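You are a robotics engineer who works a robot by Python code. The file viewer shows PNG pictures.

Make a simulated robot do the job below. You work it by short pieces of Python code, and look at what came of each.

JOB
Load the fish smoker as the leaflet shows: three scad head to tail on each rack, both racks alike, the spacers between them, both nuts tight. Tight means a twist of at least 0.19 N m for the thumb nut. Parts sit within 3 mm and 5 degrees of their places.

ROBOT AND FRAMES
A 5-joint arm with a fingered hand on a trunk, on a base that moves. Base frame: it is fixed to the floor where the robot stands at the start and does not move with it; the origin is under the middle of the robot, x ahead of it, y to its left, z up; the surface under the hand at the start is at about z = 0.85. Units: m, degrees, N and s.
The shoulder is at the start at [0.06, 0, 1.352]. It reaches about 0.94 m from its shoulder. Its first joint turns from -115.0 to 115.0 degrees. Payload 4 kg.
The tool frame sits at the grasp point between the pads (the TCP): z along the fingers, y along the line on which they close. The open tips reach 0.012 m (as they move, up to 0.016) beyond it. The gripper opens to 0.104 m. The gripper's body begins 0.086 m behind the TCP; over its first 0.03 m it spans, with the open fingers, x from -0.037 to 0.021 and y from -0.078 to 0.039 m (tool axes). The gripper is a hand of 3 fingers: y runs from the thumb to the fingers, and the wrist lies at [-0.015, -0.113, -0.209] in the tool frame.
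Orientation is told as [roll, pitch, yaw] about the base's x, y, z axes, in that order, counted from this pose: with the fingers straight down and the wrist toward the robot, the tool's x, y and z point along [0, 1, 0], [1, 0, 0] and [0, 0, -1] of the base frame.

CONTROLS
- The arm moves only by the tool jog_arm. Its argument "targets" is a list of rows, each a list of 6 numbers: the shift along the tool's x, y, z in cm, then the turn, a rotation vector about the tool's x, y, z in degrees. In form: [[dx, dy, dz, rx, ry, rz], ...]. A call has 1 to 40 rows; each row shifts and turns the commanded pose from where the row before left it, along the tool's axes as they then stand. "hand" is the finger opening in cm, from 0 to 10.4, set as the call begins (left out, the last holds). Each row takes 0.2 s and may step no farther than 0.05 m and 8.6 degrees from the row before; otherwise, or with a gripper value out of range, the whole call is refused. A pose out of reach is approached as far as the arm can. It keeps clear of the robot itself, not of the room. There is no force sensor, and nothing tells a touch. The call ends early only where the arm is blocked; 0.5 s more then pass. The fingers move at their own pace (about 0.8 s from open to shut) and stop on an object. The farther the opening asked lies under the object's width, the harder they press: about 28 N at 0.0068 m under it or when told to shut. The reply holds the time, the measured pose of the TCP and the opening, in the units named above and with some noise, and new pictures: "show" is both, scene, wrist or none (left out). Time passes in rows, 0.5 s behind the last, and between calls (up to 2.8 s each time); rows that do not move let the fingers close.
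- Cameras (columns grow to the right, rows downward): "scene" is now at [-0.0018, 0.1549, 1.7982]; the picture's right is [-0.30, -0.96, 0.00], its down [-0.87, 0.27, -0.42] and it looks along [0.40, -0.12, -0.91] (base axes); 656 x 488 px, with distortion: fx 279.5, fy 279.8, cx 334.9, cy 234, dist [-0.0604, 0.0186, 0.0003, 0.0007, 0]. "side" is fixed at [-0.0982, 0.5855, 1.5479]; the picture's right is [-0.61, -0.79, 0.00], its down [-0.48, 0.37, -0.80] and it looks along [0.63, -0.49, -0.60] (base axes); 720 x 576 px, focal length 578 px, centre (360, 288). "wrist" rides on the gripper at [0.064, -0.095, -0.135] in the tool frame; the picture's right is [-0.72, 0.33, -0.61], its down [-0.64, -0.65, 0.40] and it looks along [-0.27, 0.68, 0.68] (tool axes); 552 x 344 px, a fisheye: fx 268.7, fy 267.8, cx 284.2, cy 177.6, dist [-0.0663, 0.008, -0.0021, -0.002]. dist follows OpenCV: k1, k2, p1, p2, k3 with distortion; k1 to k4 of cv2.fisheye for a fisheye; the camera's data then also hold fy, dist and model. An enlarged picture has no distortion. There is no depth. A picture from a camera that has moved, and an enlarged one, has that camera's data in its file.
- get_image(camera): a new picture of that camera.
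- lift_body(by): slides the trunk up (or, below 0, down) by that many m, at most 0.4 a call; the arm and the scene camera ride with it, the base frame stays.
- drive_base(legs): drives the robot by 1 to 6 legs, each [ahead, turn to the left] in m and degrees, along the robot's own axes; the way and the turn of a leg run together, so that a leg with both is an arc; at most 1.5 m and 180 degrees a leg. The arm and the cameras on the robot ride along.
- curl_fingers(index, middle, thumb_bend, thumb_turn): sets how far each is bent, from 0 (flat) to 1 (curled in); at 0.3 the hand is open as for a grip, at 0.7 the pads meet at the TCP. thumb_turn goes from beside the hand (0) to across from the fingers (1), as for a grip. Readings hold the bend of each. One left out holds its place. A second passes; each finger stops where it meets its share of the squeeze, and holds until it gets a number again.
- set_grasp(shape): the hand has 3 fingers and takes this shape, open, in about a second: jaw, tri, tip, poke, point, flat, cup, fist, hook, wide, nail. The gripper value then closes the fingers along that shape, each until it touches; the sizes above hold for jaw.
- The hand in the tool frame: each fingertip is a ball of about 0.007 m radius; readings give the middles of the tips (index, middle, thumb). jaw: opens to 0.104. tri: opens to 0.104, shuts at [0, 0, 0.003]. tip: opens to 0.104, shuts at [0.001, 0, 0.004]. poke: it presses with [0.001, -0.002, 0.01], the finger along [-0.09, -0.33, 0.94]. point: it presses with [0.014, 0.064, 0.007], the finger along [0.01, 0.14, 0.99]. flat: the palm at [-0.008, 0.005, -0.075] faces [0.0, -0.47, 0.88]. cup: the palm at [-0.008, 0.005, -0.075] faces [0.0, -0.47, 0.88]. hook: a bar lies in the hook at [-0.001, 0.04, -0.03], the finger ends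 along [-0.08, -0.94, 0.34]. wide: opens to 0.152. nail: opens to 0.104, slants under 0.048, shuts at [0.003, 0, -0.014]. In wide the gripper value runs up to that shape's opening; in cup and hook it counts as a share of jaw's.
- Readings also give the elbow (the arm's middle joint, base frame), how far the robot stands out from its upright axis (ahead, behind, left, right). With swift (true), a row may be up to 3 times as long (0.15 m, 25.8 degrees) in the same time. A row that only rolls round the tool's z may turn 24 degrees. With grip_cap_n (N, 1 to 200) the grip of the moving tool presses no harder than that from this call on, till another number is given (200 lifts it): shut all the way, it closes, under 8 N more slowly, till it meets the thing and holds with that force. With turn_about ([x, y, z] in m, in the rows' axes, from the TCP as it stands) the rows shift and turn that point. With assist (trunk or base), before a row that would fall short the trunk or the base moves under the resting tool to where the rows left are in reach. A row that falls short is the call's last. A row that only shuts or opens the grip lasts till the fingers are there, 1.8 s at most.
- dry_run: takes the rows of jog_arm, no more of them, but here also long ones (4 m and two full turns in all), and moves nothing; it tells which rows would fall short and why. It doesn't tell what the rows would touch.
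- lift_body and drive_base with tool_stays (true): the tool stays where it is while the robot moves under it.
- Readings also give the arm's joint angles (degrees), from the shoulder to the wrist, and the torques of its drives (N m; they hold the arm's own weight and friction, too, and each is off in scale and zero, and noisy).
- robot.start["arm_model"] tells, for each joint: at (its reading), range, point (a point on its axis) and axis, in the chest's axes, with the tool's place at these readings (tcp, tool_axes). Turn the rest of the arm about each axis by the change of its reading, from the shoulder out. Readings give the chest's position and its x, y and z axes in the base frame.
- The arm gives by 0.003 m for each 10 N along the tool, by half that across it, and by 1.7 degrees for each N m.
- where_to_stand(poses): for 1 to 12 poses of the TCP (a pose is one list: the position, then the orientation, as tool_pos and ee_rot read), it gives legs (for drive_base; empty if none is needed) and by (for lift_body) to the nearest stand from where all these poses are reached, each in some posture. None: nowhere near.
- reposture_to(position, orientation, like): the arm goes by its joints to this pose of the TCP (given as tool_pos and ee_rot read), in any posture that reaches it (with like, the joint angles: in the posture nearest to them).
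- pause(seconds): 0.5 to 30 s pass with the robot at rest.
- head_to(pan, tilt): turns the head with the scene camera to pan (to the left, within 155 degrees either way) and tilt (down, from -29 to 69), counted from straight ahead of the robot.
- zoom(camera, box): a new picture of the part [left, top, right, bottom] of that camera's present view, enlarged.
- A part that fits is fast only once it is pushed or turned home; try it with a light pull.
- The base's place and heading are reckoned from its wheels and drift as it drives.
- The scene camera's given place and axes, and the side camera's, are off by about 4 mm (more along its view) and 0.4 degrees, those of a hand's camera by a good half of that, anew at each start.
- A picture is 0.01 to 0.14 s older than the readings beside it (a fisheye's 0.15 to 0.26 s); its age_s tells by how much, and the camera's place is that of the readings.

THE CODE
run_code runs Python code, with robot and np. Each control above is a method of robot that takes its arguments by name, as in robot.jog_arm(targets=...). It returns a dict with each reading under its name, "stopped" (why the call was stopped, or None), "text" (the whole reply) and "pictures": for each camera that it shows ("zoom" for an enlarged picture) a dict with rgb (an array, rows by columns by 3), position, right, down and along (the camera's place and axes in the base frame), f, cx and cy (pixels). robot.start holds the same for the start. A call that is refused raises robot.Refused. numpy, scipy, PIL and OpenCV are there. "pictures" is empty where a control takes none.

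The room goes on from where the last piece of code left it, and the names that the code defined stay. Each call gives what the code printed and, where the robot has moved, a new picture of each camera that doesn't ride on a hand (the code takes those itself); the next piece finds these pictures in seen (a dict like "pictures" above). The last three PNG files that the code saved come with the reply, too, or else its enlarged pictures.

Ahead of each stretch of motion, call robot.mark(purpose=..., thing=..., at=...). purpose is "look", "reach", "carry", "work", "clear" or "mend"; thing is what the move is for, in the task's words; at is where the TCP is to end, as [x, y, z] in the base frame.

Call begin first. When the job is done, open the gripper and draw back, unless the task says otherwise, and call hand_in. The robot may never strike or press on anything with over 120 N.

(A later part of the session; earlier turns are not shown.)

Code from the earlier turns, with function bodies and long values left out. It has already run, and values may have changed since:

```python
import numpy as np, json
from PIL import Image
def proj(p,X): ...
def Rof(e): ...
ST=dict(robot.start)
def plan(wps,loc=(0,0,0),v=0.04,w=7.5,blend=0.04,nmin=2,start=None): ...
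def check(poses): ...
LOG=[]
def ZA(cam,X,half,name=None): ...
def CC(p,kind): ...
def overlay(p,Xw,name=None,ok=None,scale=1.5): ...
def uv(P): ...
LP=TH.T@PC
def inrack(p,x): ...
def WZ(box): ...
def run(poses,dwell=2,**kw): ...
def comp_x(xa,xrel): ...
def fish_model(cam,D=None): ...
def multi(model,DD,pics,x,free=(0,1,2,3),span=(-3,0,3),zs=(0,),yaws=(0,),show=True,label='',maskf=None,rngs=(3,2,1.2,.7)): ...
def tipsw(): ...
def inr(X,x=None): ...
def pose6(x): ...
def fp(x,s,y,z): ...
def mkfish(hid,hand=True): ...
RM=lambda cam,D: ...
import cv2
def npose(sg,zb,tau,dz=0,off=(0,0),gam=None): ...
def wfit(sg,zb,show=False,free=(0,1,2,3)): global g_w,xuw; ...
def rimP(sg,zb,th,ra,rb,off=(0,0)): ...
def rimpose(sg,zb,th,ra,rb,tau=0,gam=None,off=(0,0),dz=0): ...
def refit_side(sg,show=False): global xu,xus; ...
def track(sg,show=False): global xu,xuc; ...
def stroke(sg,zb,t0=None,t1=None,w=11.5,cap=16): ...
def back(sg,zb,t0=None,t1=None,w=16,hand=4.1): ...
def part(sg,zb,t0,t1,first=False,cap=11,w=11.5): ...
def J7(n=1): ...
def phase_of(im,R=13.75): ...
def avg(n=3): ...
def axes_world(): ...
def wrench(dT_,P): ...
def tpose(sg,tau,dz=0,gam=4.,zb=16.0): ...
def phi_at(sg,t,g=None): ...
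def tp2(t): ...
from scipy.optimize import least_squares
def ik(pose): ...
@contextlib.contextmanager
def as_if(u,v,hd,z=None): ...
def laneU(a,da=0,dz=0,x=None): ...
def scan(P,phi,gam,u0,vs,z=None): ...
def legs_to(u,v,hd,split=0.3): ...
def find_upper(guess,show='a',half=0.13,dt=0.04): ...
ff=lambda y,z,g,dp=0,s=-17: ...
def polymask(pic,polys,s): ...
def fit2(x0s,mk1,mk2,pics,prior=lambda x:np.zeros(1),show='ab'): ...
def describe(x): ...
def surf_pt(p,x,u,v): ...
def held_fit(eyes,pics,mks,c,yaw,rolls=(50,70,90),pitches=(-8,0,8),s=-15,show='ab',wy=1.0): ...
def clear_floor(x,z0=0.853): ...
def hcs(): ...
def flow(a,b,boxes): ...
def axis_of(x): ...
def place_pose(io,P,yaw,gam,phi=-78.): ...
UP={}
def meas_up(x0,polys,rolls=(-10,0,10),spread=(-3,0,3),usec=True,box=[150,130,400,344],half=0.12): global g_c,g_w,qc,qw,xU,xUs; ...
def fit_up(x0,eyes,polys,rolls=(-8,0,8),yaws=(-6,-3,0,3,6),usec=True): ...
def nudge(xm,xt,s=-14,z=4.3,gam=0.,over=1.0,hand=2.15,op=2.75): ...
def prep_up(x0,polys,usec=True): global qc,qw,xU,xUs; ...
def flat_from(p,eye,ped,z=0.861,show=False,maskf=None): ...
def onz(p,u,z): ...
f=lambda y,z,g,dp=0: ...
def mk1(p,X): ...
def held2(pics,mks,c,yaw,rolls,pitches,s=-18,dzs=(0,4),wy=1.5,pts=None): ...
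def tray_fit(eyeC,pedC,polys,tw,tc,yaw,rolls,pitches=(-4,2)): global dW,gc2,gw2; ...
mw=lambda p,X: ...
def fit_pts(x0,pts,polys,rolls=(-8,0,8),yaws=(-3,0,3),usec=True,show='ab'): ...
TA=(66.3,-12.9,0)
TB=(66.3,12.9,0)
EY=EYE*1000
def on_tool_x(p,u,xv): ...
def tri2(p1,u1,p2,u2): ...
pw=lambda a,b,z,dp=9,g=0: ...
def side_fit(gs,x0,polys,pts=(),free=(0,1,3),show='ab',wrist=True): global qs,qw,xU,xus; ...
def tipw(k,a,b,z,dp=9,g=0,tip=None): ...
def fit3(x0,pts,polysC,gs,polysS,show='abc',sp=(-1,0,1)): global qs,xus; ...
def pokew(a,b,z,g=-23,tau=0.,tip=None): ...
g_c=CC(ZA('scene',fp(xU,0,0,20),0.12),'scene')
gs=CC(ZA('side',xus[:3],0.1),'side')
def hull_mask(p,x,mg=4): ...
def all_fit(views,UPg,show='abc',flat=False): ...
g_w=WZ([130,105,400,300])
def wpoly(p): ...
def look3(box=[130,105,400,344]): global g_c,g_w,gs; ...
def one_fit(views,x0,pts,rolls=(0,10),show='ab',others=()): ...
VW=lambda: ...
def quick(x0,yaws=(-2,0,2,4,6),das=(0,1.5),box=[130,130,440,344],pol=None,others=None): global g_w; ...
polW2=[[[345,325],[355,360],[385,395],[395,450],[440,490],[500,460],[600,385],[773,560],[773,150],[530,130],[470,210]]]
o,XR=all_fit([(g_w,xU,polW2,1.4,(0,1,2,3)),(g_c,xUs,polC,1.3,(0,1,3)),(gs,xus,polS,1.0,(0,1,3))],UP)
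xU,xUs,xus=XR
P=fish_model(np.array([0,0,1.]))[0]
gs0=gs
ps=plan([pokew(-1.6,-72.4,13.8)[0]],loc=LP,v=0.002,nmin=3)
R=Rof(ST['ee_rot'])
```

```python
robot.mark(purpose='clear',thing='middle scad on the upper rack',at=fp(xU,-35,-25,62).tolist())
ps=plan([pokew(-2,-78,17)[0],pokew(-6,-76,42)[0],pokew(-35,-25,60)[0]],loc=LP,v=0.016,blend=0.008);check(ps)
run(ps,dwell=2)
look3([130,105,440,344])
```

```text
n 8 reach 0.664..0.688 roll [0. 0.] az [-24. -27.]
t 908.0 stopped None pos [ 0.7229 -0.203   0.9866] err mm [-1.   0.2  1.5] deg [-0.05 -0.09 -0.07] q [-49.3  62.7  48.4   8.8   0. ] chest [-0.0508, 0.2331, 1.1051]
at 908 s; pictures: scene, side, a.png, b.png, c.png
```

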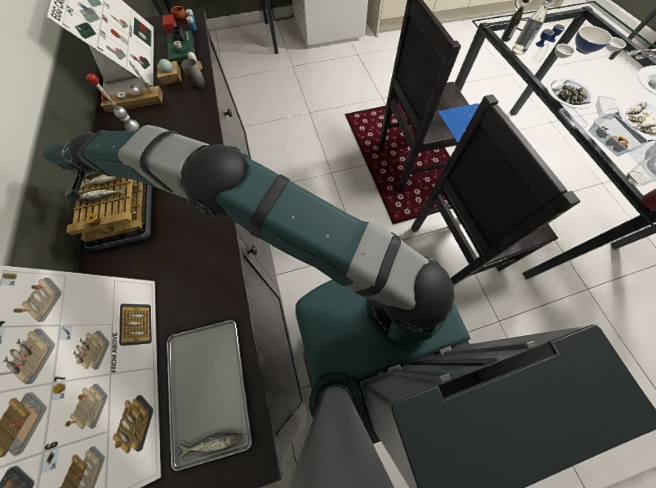

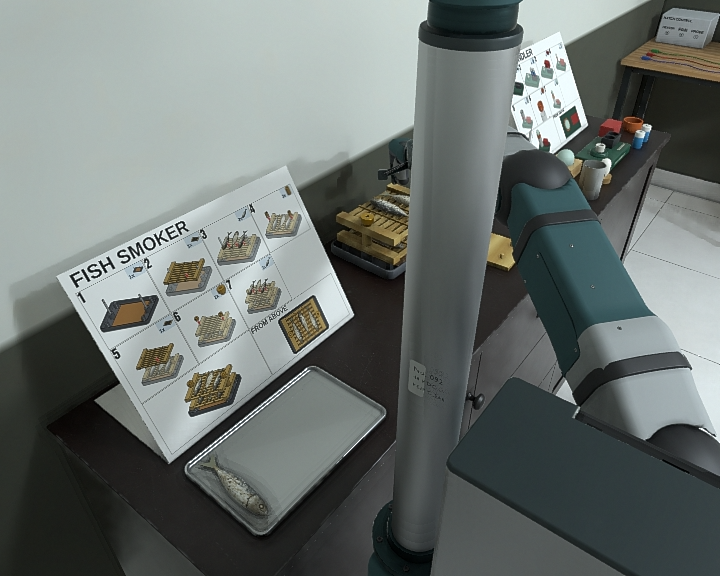

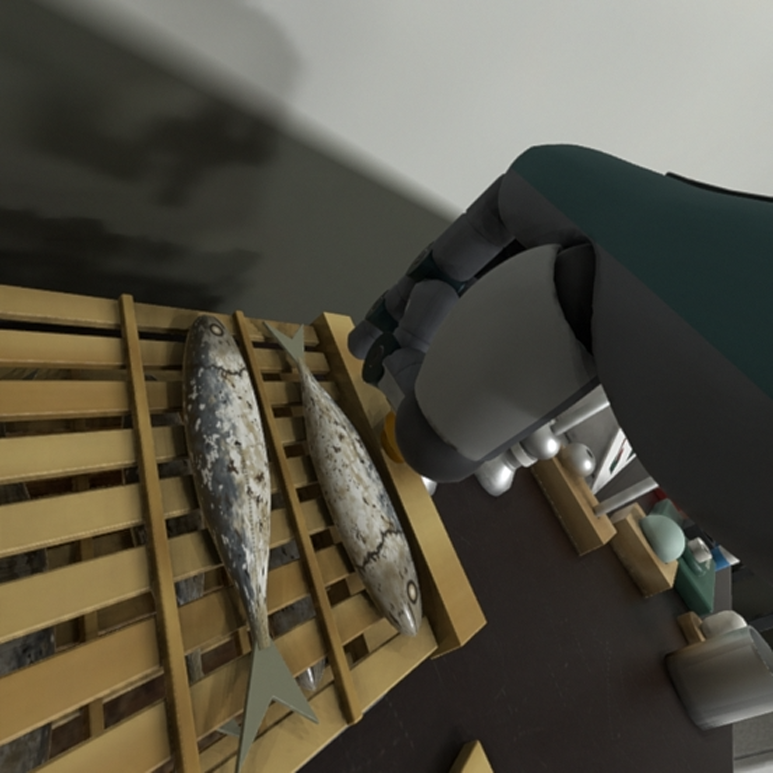

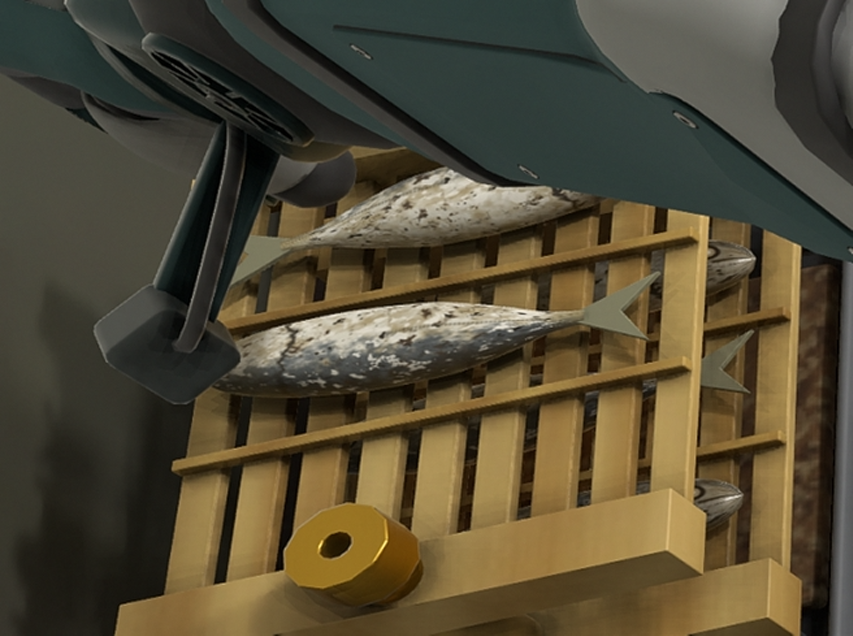

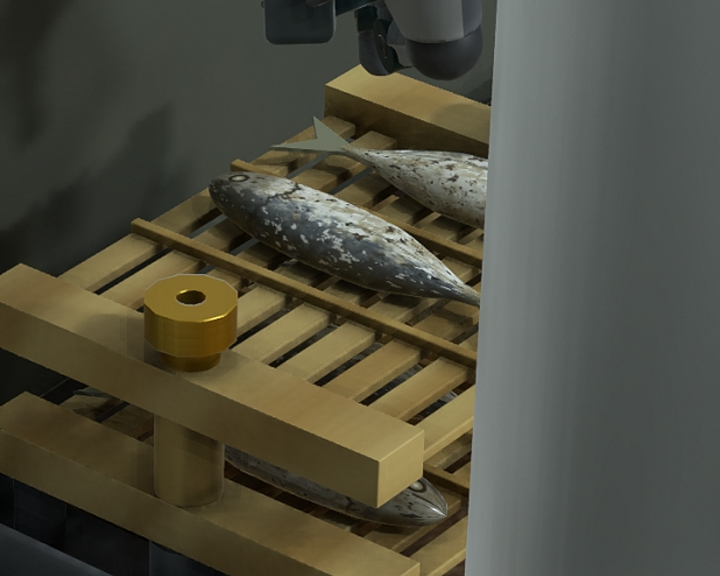

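```python
polC=[[[0,0],[853,0],[853,265],[700,218],[600,198],[480,190],[400,150],[360,160],[355,205],[270,205],[235,340],[240,370],[185,410],[90,340],[150,280],[190,170],[0,90]]]
polS=[[[478,0],[720,0],[720,576],[465,576]],[[260,0],[490,0],[490,85],[260,85]]]
views=[(g_w,xU,polW2,1.4,(0,1,2,3)),(g_c,xUs,polC,1.3,(0,1,3)),(gs,xus,polS,1.0,(0,1,3))]
o,XR=all_fit(views,UP,show='')
qw=inrack(g_w,XR[0]);qc=inrack(g_c,XR[1]);qs=inrack(gs,XR[2])
print('right tip',tri2(qw,np.array([319,724])/1.4,qc,np.array([661,271])/1.3))
print('left tip',tri2(qw,np.array([236,776])/1.4,qc,np.array([649,339])/1.3))
print('notch',tri2(qw,np.array([272,698])/1.4,qc,np.array([621,310])/1.3))
for z in(0.012,0.014,0.016):
    print(z,np.round(1000*onz(qc,np.array([661,271])/1.3,z),1),np.round(1000*onz(qc,np.array([649,339])/1.3,z),1),np.round(1000*onz(qw,np.array([319,724])/1.4,z),1),np.round(1000*onz(qw,np.array([236,776])/1.4,z),1))
zw=WZ([190,265,300,344]);Image.fromarray(zw['rgb']).save('a.png')
zc=CC(ZA('scene',fp(xUs,0,45,14),0.04),'scene');Image.fromarray(zc['rgb']).save('b.png')
print(zw['rgb'].shape,zc['rgb'].shape)
```

```text
rack 1238 [   0.6946   -0.1739    0.9237 -258.5951    0.       -0.    ] n [122] med 0.08 score 90 {}
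rack 1193 [   0.6966   -0.171     0.9253 -258.8461    0.       -0.    ] n [144] med 0.20 score 83 {}
rack 890 [  0.7209  -0.1317   0.9265 103.1219  -0.       0.    ] n [116] med 0.18 score 74 {}
-50 132 [-50.6  -1.8  13.6] [-87.5   0.    0.6]
-50 131 [-50.6  -1.9  13.6] [-87.5  -0.9   0.6]
-50 130 [-50.5  -1.3  13.9] [-86.7  -1.7   0.2]
0 186 [ 0.8 -0.2 14. ] [86.7  8.3  0.8]
0 183 [ 0.7 -0.1 13.8] [86.5  8.6  0.3]
0 182 [ 1.2  0.4 14.3] [86.6  7.9  0.7]
right tip (array([-7.9, 67.5, 13.7]), np.float64(0.03))
left tip (array([17.5, 65.3, 13.7]), np.float64(0.04))
notch (array([ 4.8, 56.8, 14.4]), np.float64(0.05))
0.012 [-9.5 66.3 12. ] [16.1 64.1 12. ] [-9.4 67.8 12. ] [16.4 65.6 12. ]
0.014 [-7.6 67.7 14. ] [17.9 65.5 14. ] [-7.7 67.5 14. ] [17.7 65.3 14. ]
0.016 [-5.8 69.1 16. ] [19.6 67.  16. ] [-6.1 67.2 16. ] [19. 65. 16.]
(552, 552, 3) (489, 656, 3)
at 908 s; pictures: a.png, b.png
```

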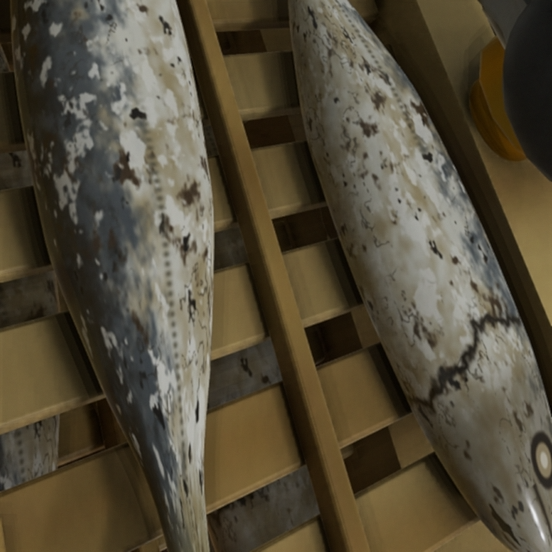

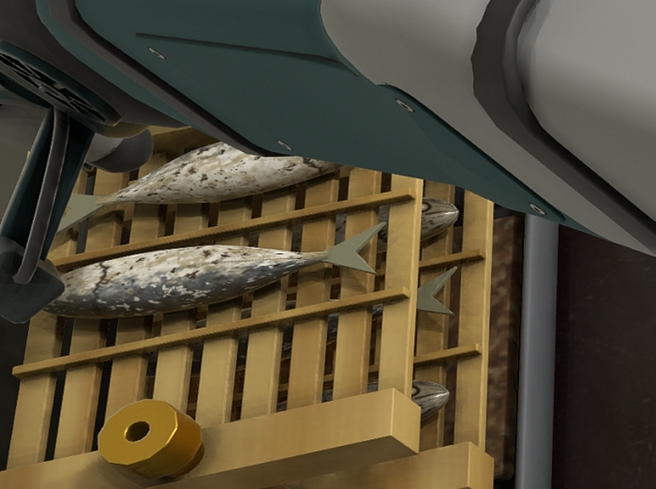

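```python
zw=WZ([150,330,380,344]);Image.fromarray(cv2.resize(zw['rgb'],None,fx=1.8,fy=1.8,interpolation=cv2.INTER_CUBIC)).save('a.png')
zc=g_c;im=cv2.resize(g_c['rgb'][170:300,420:560],None,fx=6,fy=6,interpolation=cv2.INTER_CUBIC);Image.fromarray(im).save('b.png')
x=o[0].copy();t,R=pose6(x);pp=fish_model(R.T@(qw['position']-t))[0];overlay(qw,pp@R.T+t,'c.png',scale=2)
```

```text
at 908 s; pictures: a.png, b.png, c.png
```

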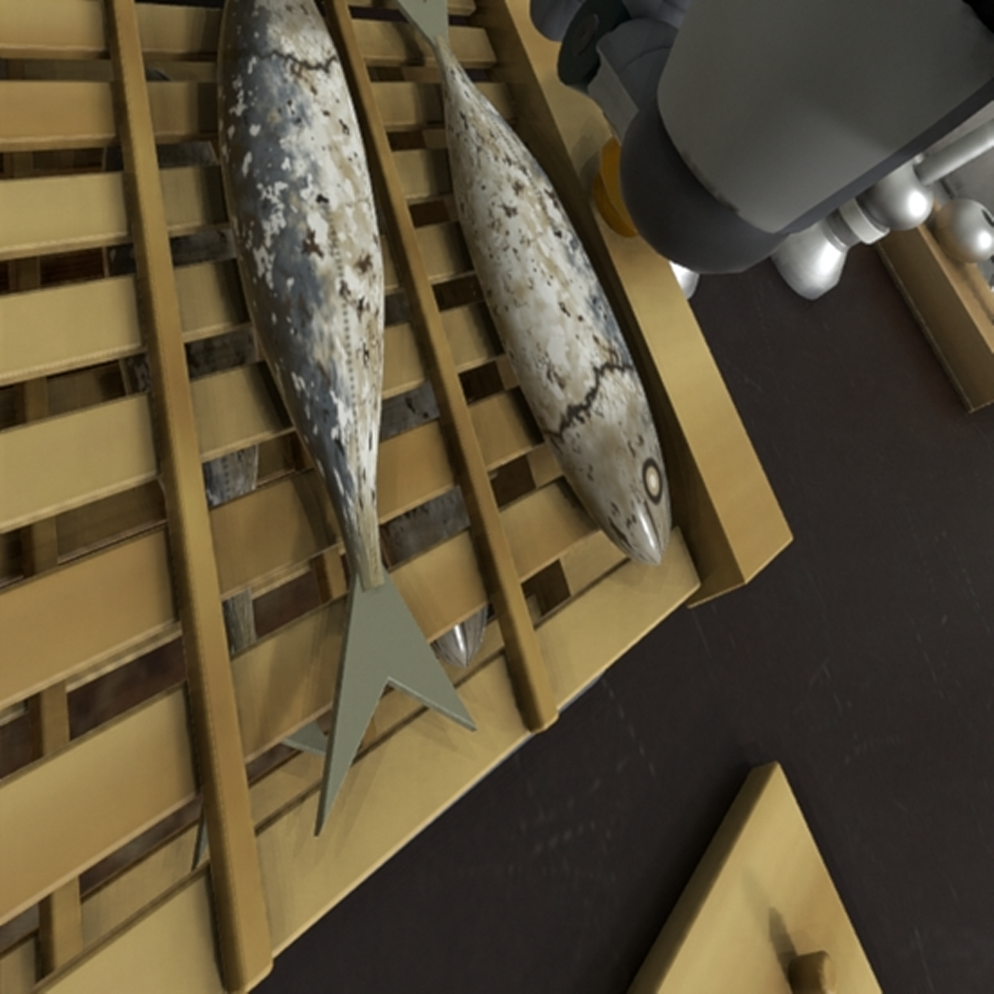

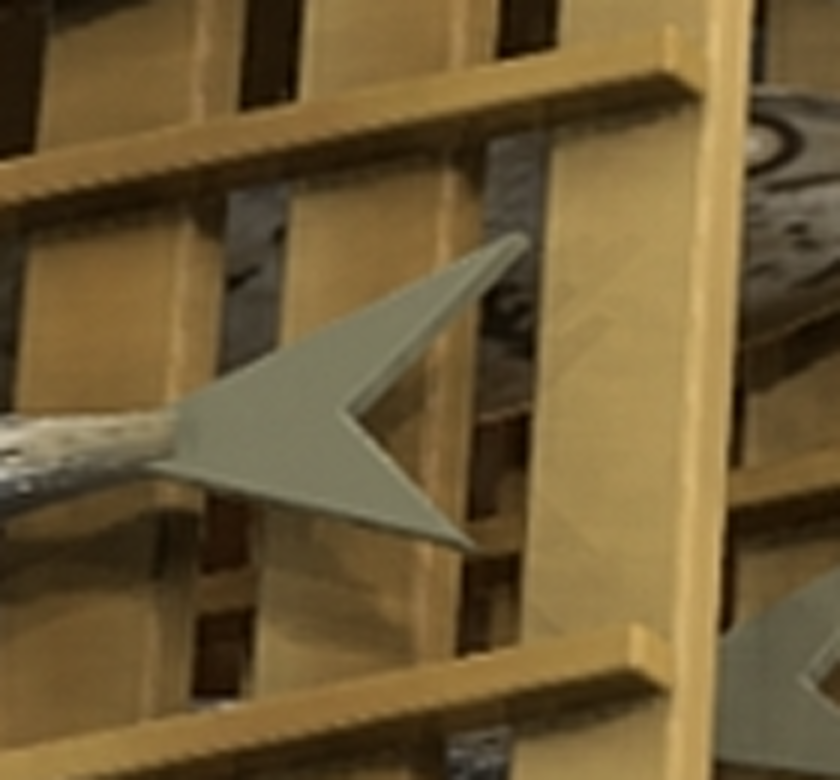

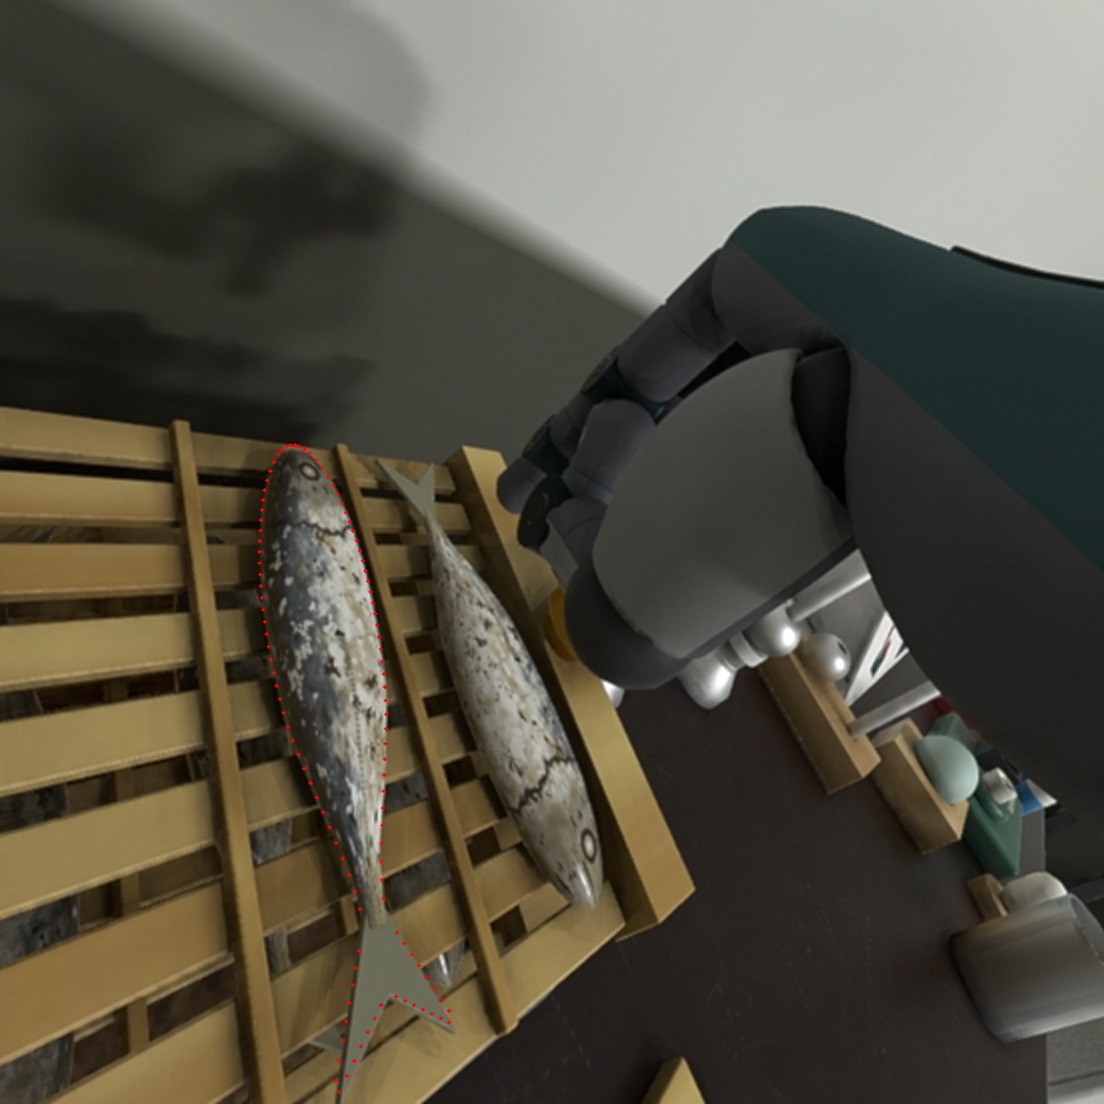

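```python
m1=polymask(zw,[[[520,0],[994,0],[994,310],[700,290],[600,150]]],1.8);m2=mkfish([comp_x(xU,h) for h in o.values()],hand=False)
xz=multi(RM,{},[zw],XR[0],free=(0,1,2,3),span=(-1,0,1),maskf=lambda p,X:m1(p,X)&m2(p,X),show=False,rngs=(2,1.2,.7),label='rack');qz=inrack(zw,xz)
px=lambda u,s,off=(0,0):(np.array(u)+0.5)/s-0.5+off
A=tri2(qz,px([476,728],1.8),qc,px([526,240],6,(420,170)));B=tri2(qz,px([317,835],1.8),qc,px([478,548],6,(420,170)));N=tri2(qz,px([389,680],1.8),qc,px([345,410],6,(420,170)))
E=tri2(qw,px([308,470],2),qs,np.array([238,178.]))
print(A,B,N,E,sep='\n')
obs=[(qz,TB,px([476,728],1.8)),(qz,TA,px([317,835],1.8)),(qc,TB,px([526,240],6,(420,170))),(qc,TA,px([478,548],6,(420,170))),(qw,EY,px([308,470],2)),(qs,EY,np.array([238,178.]))]
def ptfit(obs,x0):
    def f(x):
        t,R=pose6(x);return np.r_[np.concatenate([(proj(p,(t+R@np.array(X)/1e3)[None])[0]-u)*np.linalg.norm(t+R@np.array(X)/1e3-p['position'])*1000/p['f']/0.4 for p,X,u in obs]),(x[2]*1000-14)/0.5,x[5]/1.5]
    s=least_squares(f,x0,x_scale=[1e-3]*3+[1]*3);cov=np.linalg.inv(s.jac.T@s.jac);print(np.round(s.x[:3]*1000,1),np.round(s.x[3:],1),'sd',np.round(np.sqrt(np.diag(cov))*[1e3,1e3,1e3,1,1,1],1),'res',np.round(s.fun*0.4,1));return s.x
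xm=ptfit(obs,o[0])
```

```text
rack 1058 [   0.6947   -0.174     0.9237 -258.6465    0.       -0.    ] n [105] med 0.08 score 79 {}
(array([-7.5, 67.2, 14. ]), np.float64(0.21))
(array([18.1, 65.6, 14.1]), np.float64(0.07))
(array([ 4.7, 56.8, 14.7]), np.float64(0.03))
(array([ -2.3, -54.2,  19.5]), np.float64(0.11))
[ 0.6  0.3 14.2] [86.  -0.1  0.3] sd [0.2 0.1 0.2 0.2 0.9 0.2] res [-0.1  0.3 -0.  -0.3  0.2 -0.4 -0.   0.2 -0.1  0.1 -0.2  0.   0.2  0.1]
at 908 s; pictures: none, as the robot has not moved
```

```python
UP[0]=xm;xU,xUs,xus=XR
z2=WZ([215,200,275,260]);Image.fromarray(cv2.resize(z2['rgb'],None,fx=1.5,fy=1.5,interpolation=cv2.INTER_CUBIC)).save('a.png')
Image.fromarray(cv2.resize(g_w['rgb'][210:290,170:250],None,fx=10,fy=10,interpolation=cv2.INTER_CUBIC)).save('b.png')
Image.fromarray(cv2.resize(gs['rgb'][100:200,200:380],None,fx=6,fy=6,interpolation=cv2.INTER_CUBIC)).save('c.png')
P=fish_model(np.array([0,0,1.]))[0];P=P[P[:,1]>0]*1000;print(np.round(P[np.argsort(P[:,0])][::3],1).tolist())
```

```text
[[-65.7, 1.2, 0.1], [-62.5, 4.6, 0.1], [-54.1, 8.5, 0.1], [-45.3, 10.8, 0.1], [-36.5, 12.3, 0.1], [-27.6, 13.1, 0.1], [-18.8, 13.4, 0.1], [-10.0, 13.2, 0.1], [-1.1, 12.5, 0.1], [7.7, 11.2, 0.1], [16.5, 9.1, 0.0], [25.3, 6.6, 0.0], [34.2, 4.1, 0.0], [43.0, 2.4, 0.0], [53.0, 6.1, 0.0], [57.5, 1.5, 0.0], [59.9, 4.7, 0.0], [62.4, 7.8, 0.0], [64.8, 11.0, 0.0]]
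at 908 s; pictures: a.png, b.png, c.png
```

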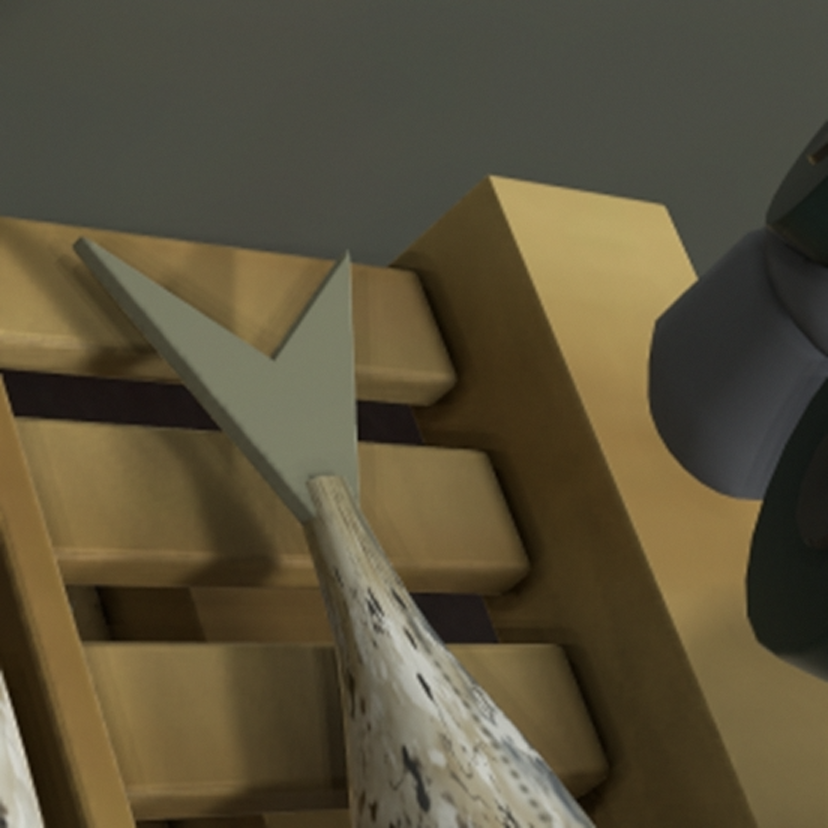

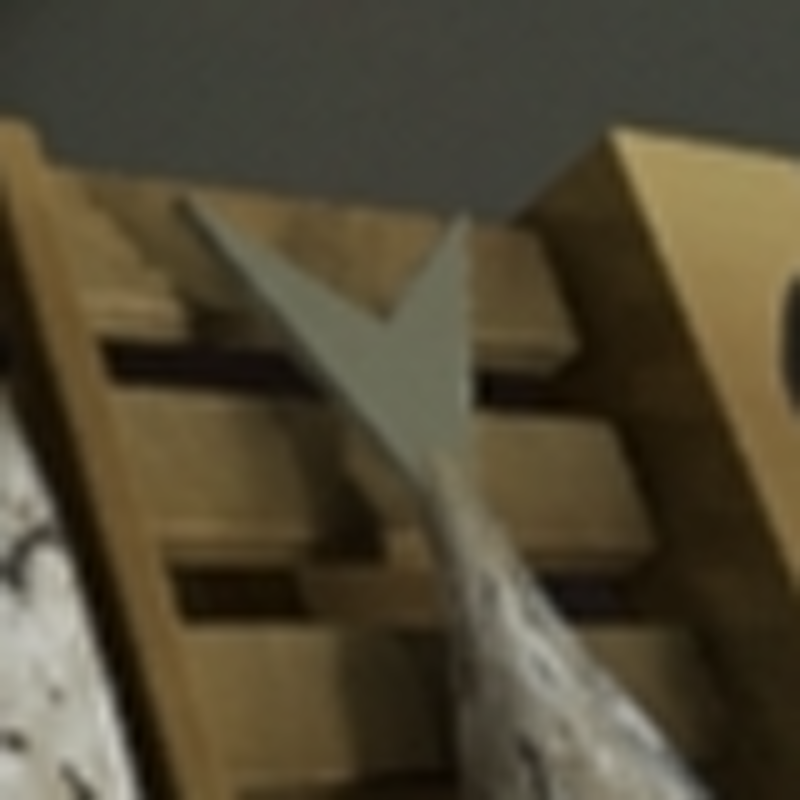

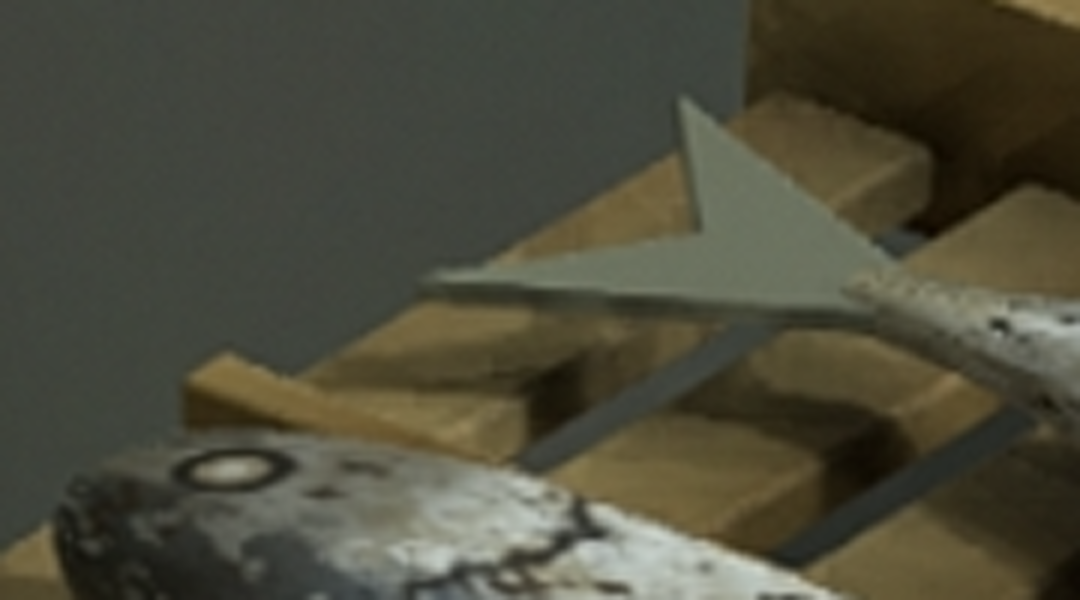

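```python
obs=[(qw,TB,px([183,203],10,(170,210))),(qw,TA,px([466,218],10,(170,210))),(qs,TB,px([422,285],6,(200,100))),(qs,TA,px([683,100],6,(200,100))),(qz,EY,px([653,480],1.8)),(qw,EY,px([589,845],2))]
xr50=ptfit(obs,UP[-50])
print(tri2(qw,obs[0][2],qs,obs[2][2]),tri2(qw,obs[1][2],qs,obs[3][2]))
```

```text
[-51.9  -0.9  13.9] [-85.8   0.    0.6] sd [0.5 0.2 0.4 0.6 1.  0.5] res [-0.1 -0.1 -0.2 -0.1  0.1 -0.   0.3 -0.1 -0.  -0.   0.1  0.1 -0.1  0.2]
(array([-34.3, -66.1,  13.1]), np.float64(0.11)) (array([-59.8, -67.9,  13.2]), np.float64(0.29))
at 908 s; pictures: none, as the robot has not moved
```

```python
def ov2(q,xs,name,crop=None,s=3):
    im=q['rgb'];x0,y0,x1,y1=crop or (0,0,im.shape[1],im.shape[0]);im=cv2.resize(im[y0:y1,x0:x1],None,fx=s,fy=s,interpolation=cv2.INTER_CUBIC)
    im=np.clip(255*(im/255.)**0.7,0,255).astype(np.uint8)
    for x,c in zip(xs,[(255,0,0),(0,255,0),(0,120,255)]):
        t,R=pose6(x);pp=np.vstack([fish_model(R.T@(q['position']-t))[0],np.array(EY)/1e3])
        for u in proj(q,pp@R.T+t):
            u=((u-[x0,y0])+.5)*s-.5
            if np.abs(u).max()<5000: cv2.circle(im,tuple(int(round(a*16)) for a in u),24,c,-1,cv2.LINE_AA,4)
    Image.fromarray(im).save(name)
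ov2(qz,[xr50,o[-50]],'a.png',(200,0,420,340),3.2)
ov2(qc,[xr50,o[-50]],'b.png',(160,100,490,250),3.4)
ov2(qs,[xr50,o[-50]],'c.png',(250,100,500,240),4.4)
```

```text
at 908 s; pictures: a.png, b.png, c.png
```

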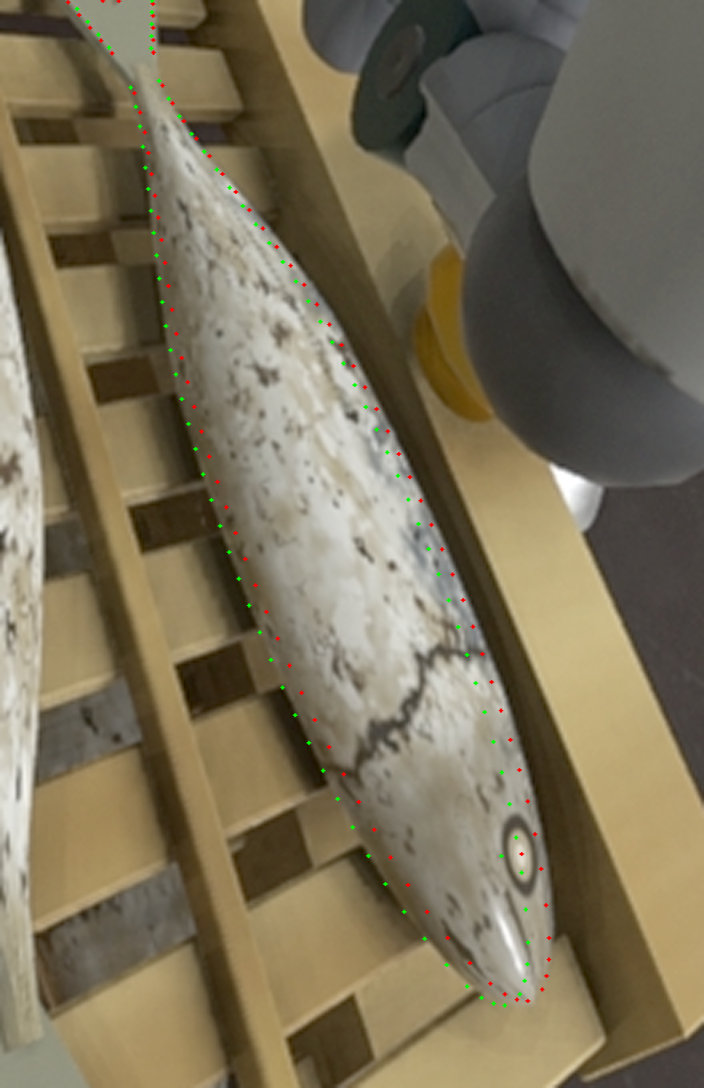

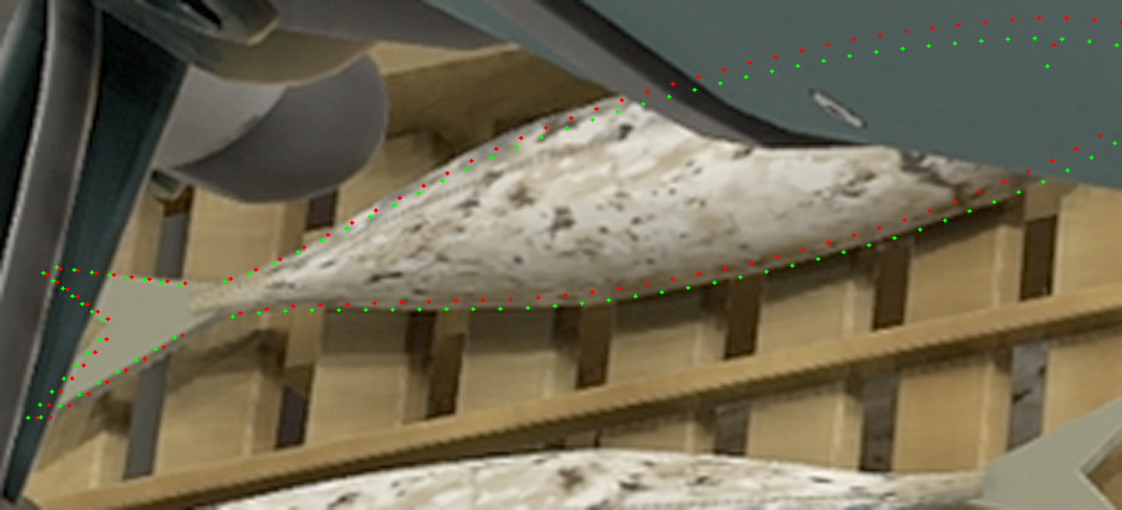

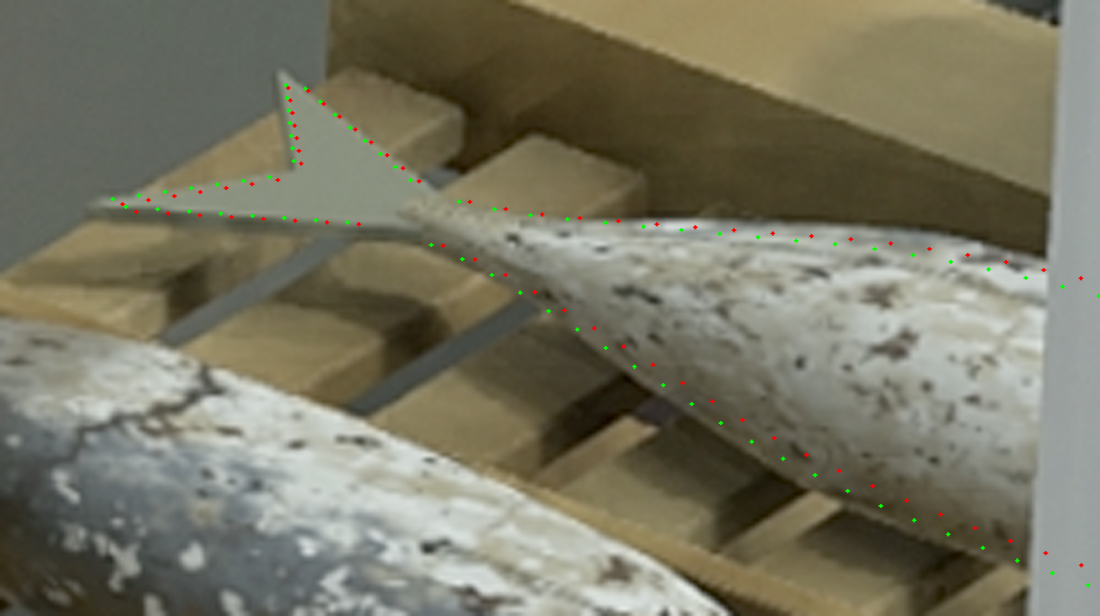

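```python
UP[-50]=xr50
robot.mark(purpose='mend',thing='right scad on the upper rack (4 degrees off)',at=fp(xU,-68,21,21).tolist())
print(pokew(-71.5,21,24)[1:])
ps=plan([pokew(-69,22,54)[0],pokew(-71.5,21,25.5)[0]],loc=LP,v=0.016,blend=0.012);check(ps)
run(ps,dwell=2)
look3([130,105,440,344])
def tipm():
    R=Rof(ST['ee_rot']);return inr(np.array(ST['tool_pos'])+R@np.array(ST['fingertips'][0]),xU)
def rackw(hide=None,pol=None):
    m1=polymask(g_w,pol or polW2,1.4);m2=mkfish([comp_x(xU,h) for h in (hide or UP.values())],hand=False)
    x=multi(RM,{},[g_w],xU,free=(0,1,2,3),span=(-1,0,1),maskf=lambda p,X:m1(p,X)&m2(p,X),show=False,rngs=(2,1.2,.7),label='rack');print('tip by camera',inr(tipsw(),x)[0],'by readings',tipm());return x
xw=rackw()
```

```text
(0.651, -31.4)
n 8 reach 0.650..0.662 roll [-0.  0.] az [-28. -31.]
t 910.1 stopped None pos [ 0.6855 -0.2471  0.9519] err mm [0.1 1.5 1.1] deg [-0.13 -0.04 -0.04] q [-45.3  62.3  55.    2.6  -0.1] chest [-0.0509, 0.2331, 1.1051]
rack 810 [   0.6947   -0.1738    0.9245 -258.7865    0.       -0.    ] n [104] med 0.15 score 66 {}
tip by camera [-71.7  20.9  24.7] by readings [-70.1  20.7  26.6]
at 910 s; pictures: scene, side, a.png, b.png, c.png
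```

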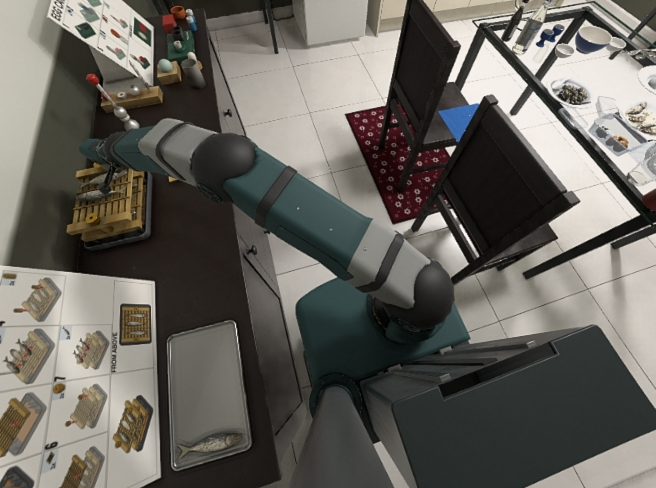

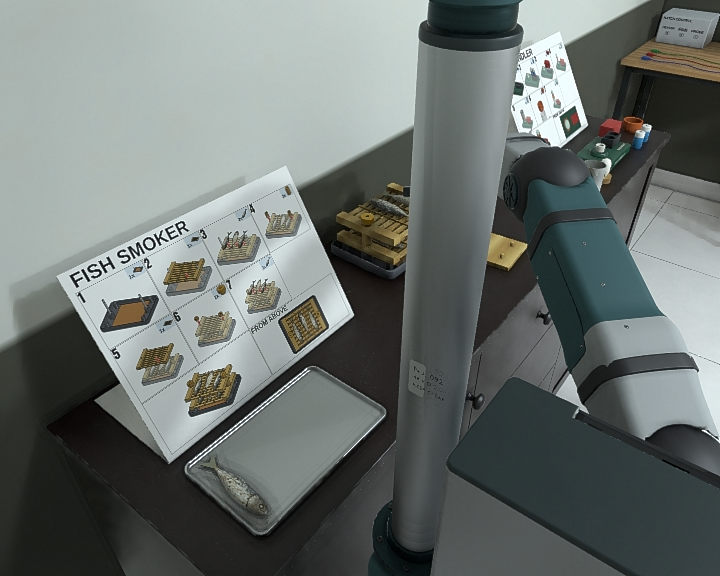

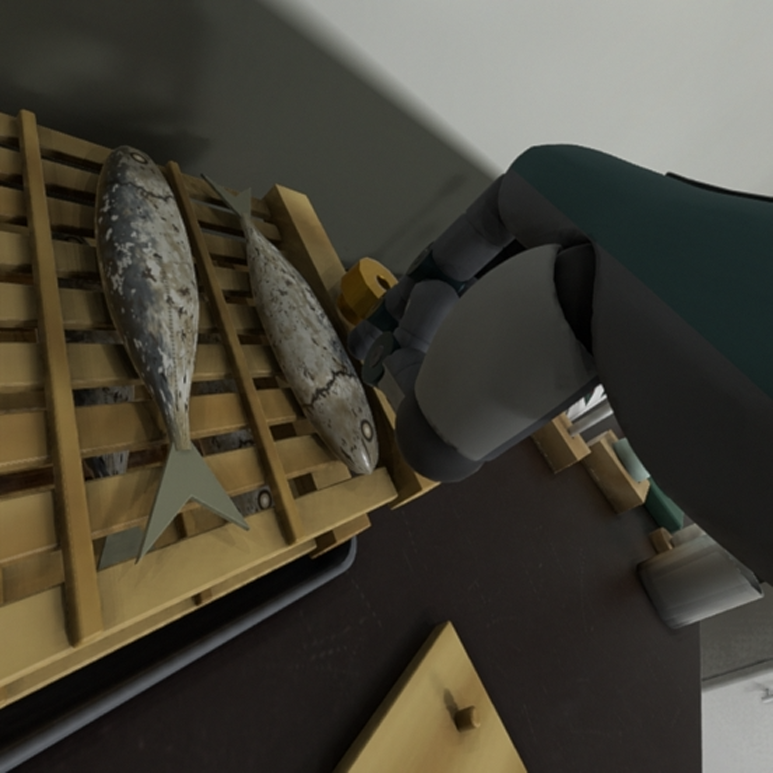

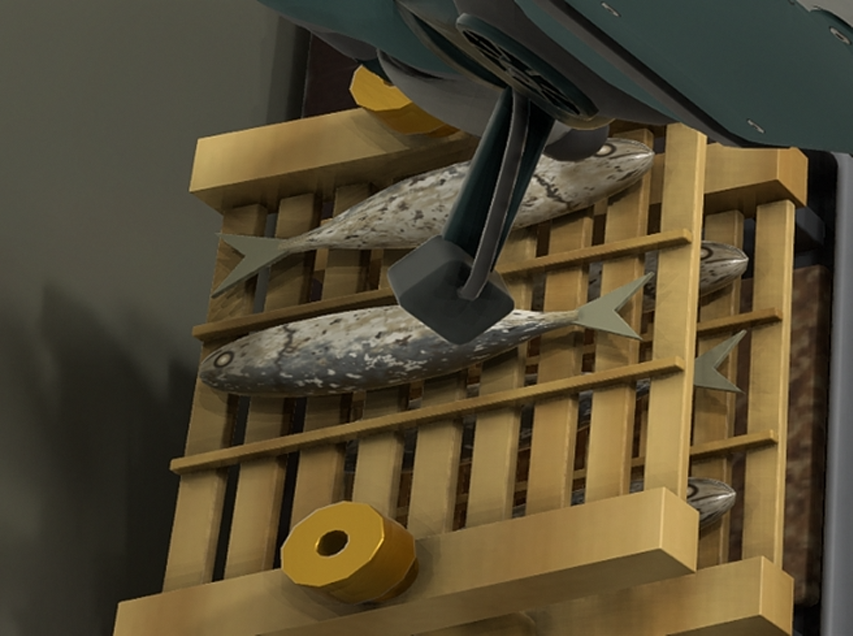

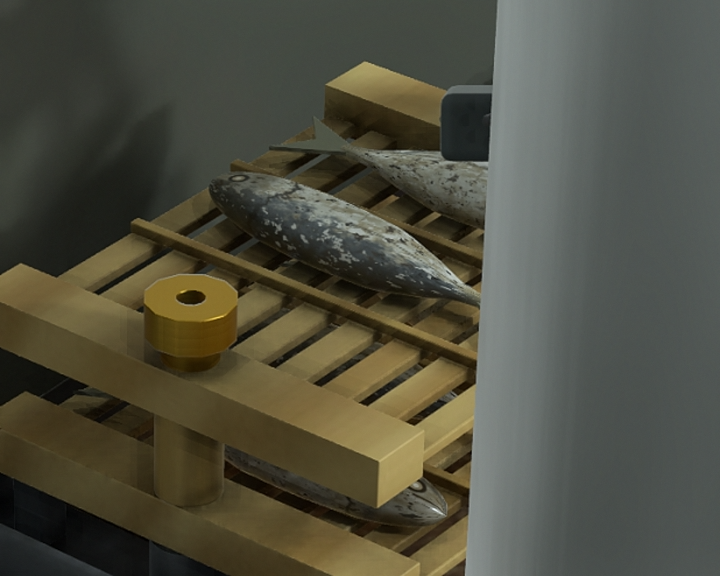

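```python
qw=inrack(g_w,xw)
m1=polymask(g_c,[[[255,0],[853,0],[853,155],[700,130],[610,135],[560,165],[500,270],[520,310],[460,350],[385,280],[440,230],[470,140],[380,70]]],1.3)
def rackc(m1):
    m2=mkfish([comp_x(xUs,h) for h in UP.values()],hand=False);return multi(RM,{},[g_c],xUs,free=(0,1,3),span=(-1,0,1),maskf=lambda p,X:m1(p,X)&m2(p,X),show=False,rngs=(2,1.2,.7),label='scene rack')
qc=inrack(g_c,rackc(m1));qs=inrack(gs,xus)
obs=[(qw,EY,px([367,429],1.4)),(qw,TB,px([201,173],1.4)),(qw,TA,px([251,188],1.4)),(qc,EY,px([604,150],1.3)),(qc,TB,px([212,298],1.3)),(qc,TA,px([219,233],1.3)),(qs,TB,np.array([269,148.])),(qs,TA,np.array([314,117.]))]
UP[-50]=ptfit(obs,UP[-50])
ps=plan([pokew(-71,21,22)[0],pokew(-69.4,21,20.8)[0]],loc=LP,v=0.002,blend=0.001,nmin=3);run(ps,dwell=2)
look3([130,105,440,344]);xw=rackw()
```

```text
scene rack 1361 [   0.6967   -0.1709    0.9253 -258.8307    0.       -0.    ] n [181] med 0.22 score 92 {}
[-51.1  -0.8  14.1] [-85.9   0.5   0.6] sd [0.4 0.3 0.4 0.2 0.6 0.2] res [ 0.1  0.8  0.1  0.7 -0.6  0.6 -0.4  0.1  0.2 -0.4 -0.7  0.2 -0.  -0.4 -0.2 -0.2  0.1  0.2]
t 911.6 stopped None pos [ 0.6849 -0.2455  0.9504] err mm [-0.1  1.   4.3] deg [-0.18 -0.12 -0.15] q [-45.4  62.3  55.5   2.   -0.1] chest [-0.0511, 0.2332, 1.1051]
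rack 734 [   0.6948   -0.1729    0.9223 -258.6412    0.       -0.    ] n [99] med 0.16 score 61 {}
tip by camera [-70.3  21.3  22.2] by readings [-68.4  20.9  25.1]
at 912 s; pictures: scene, side, a.png, b.png, c.png
```

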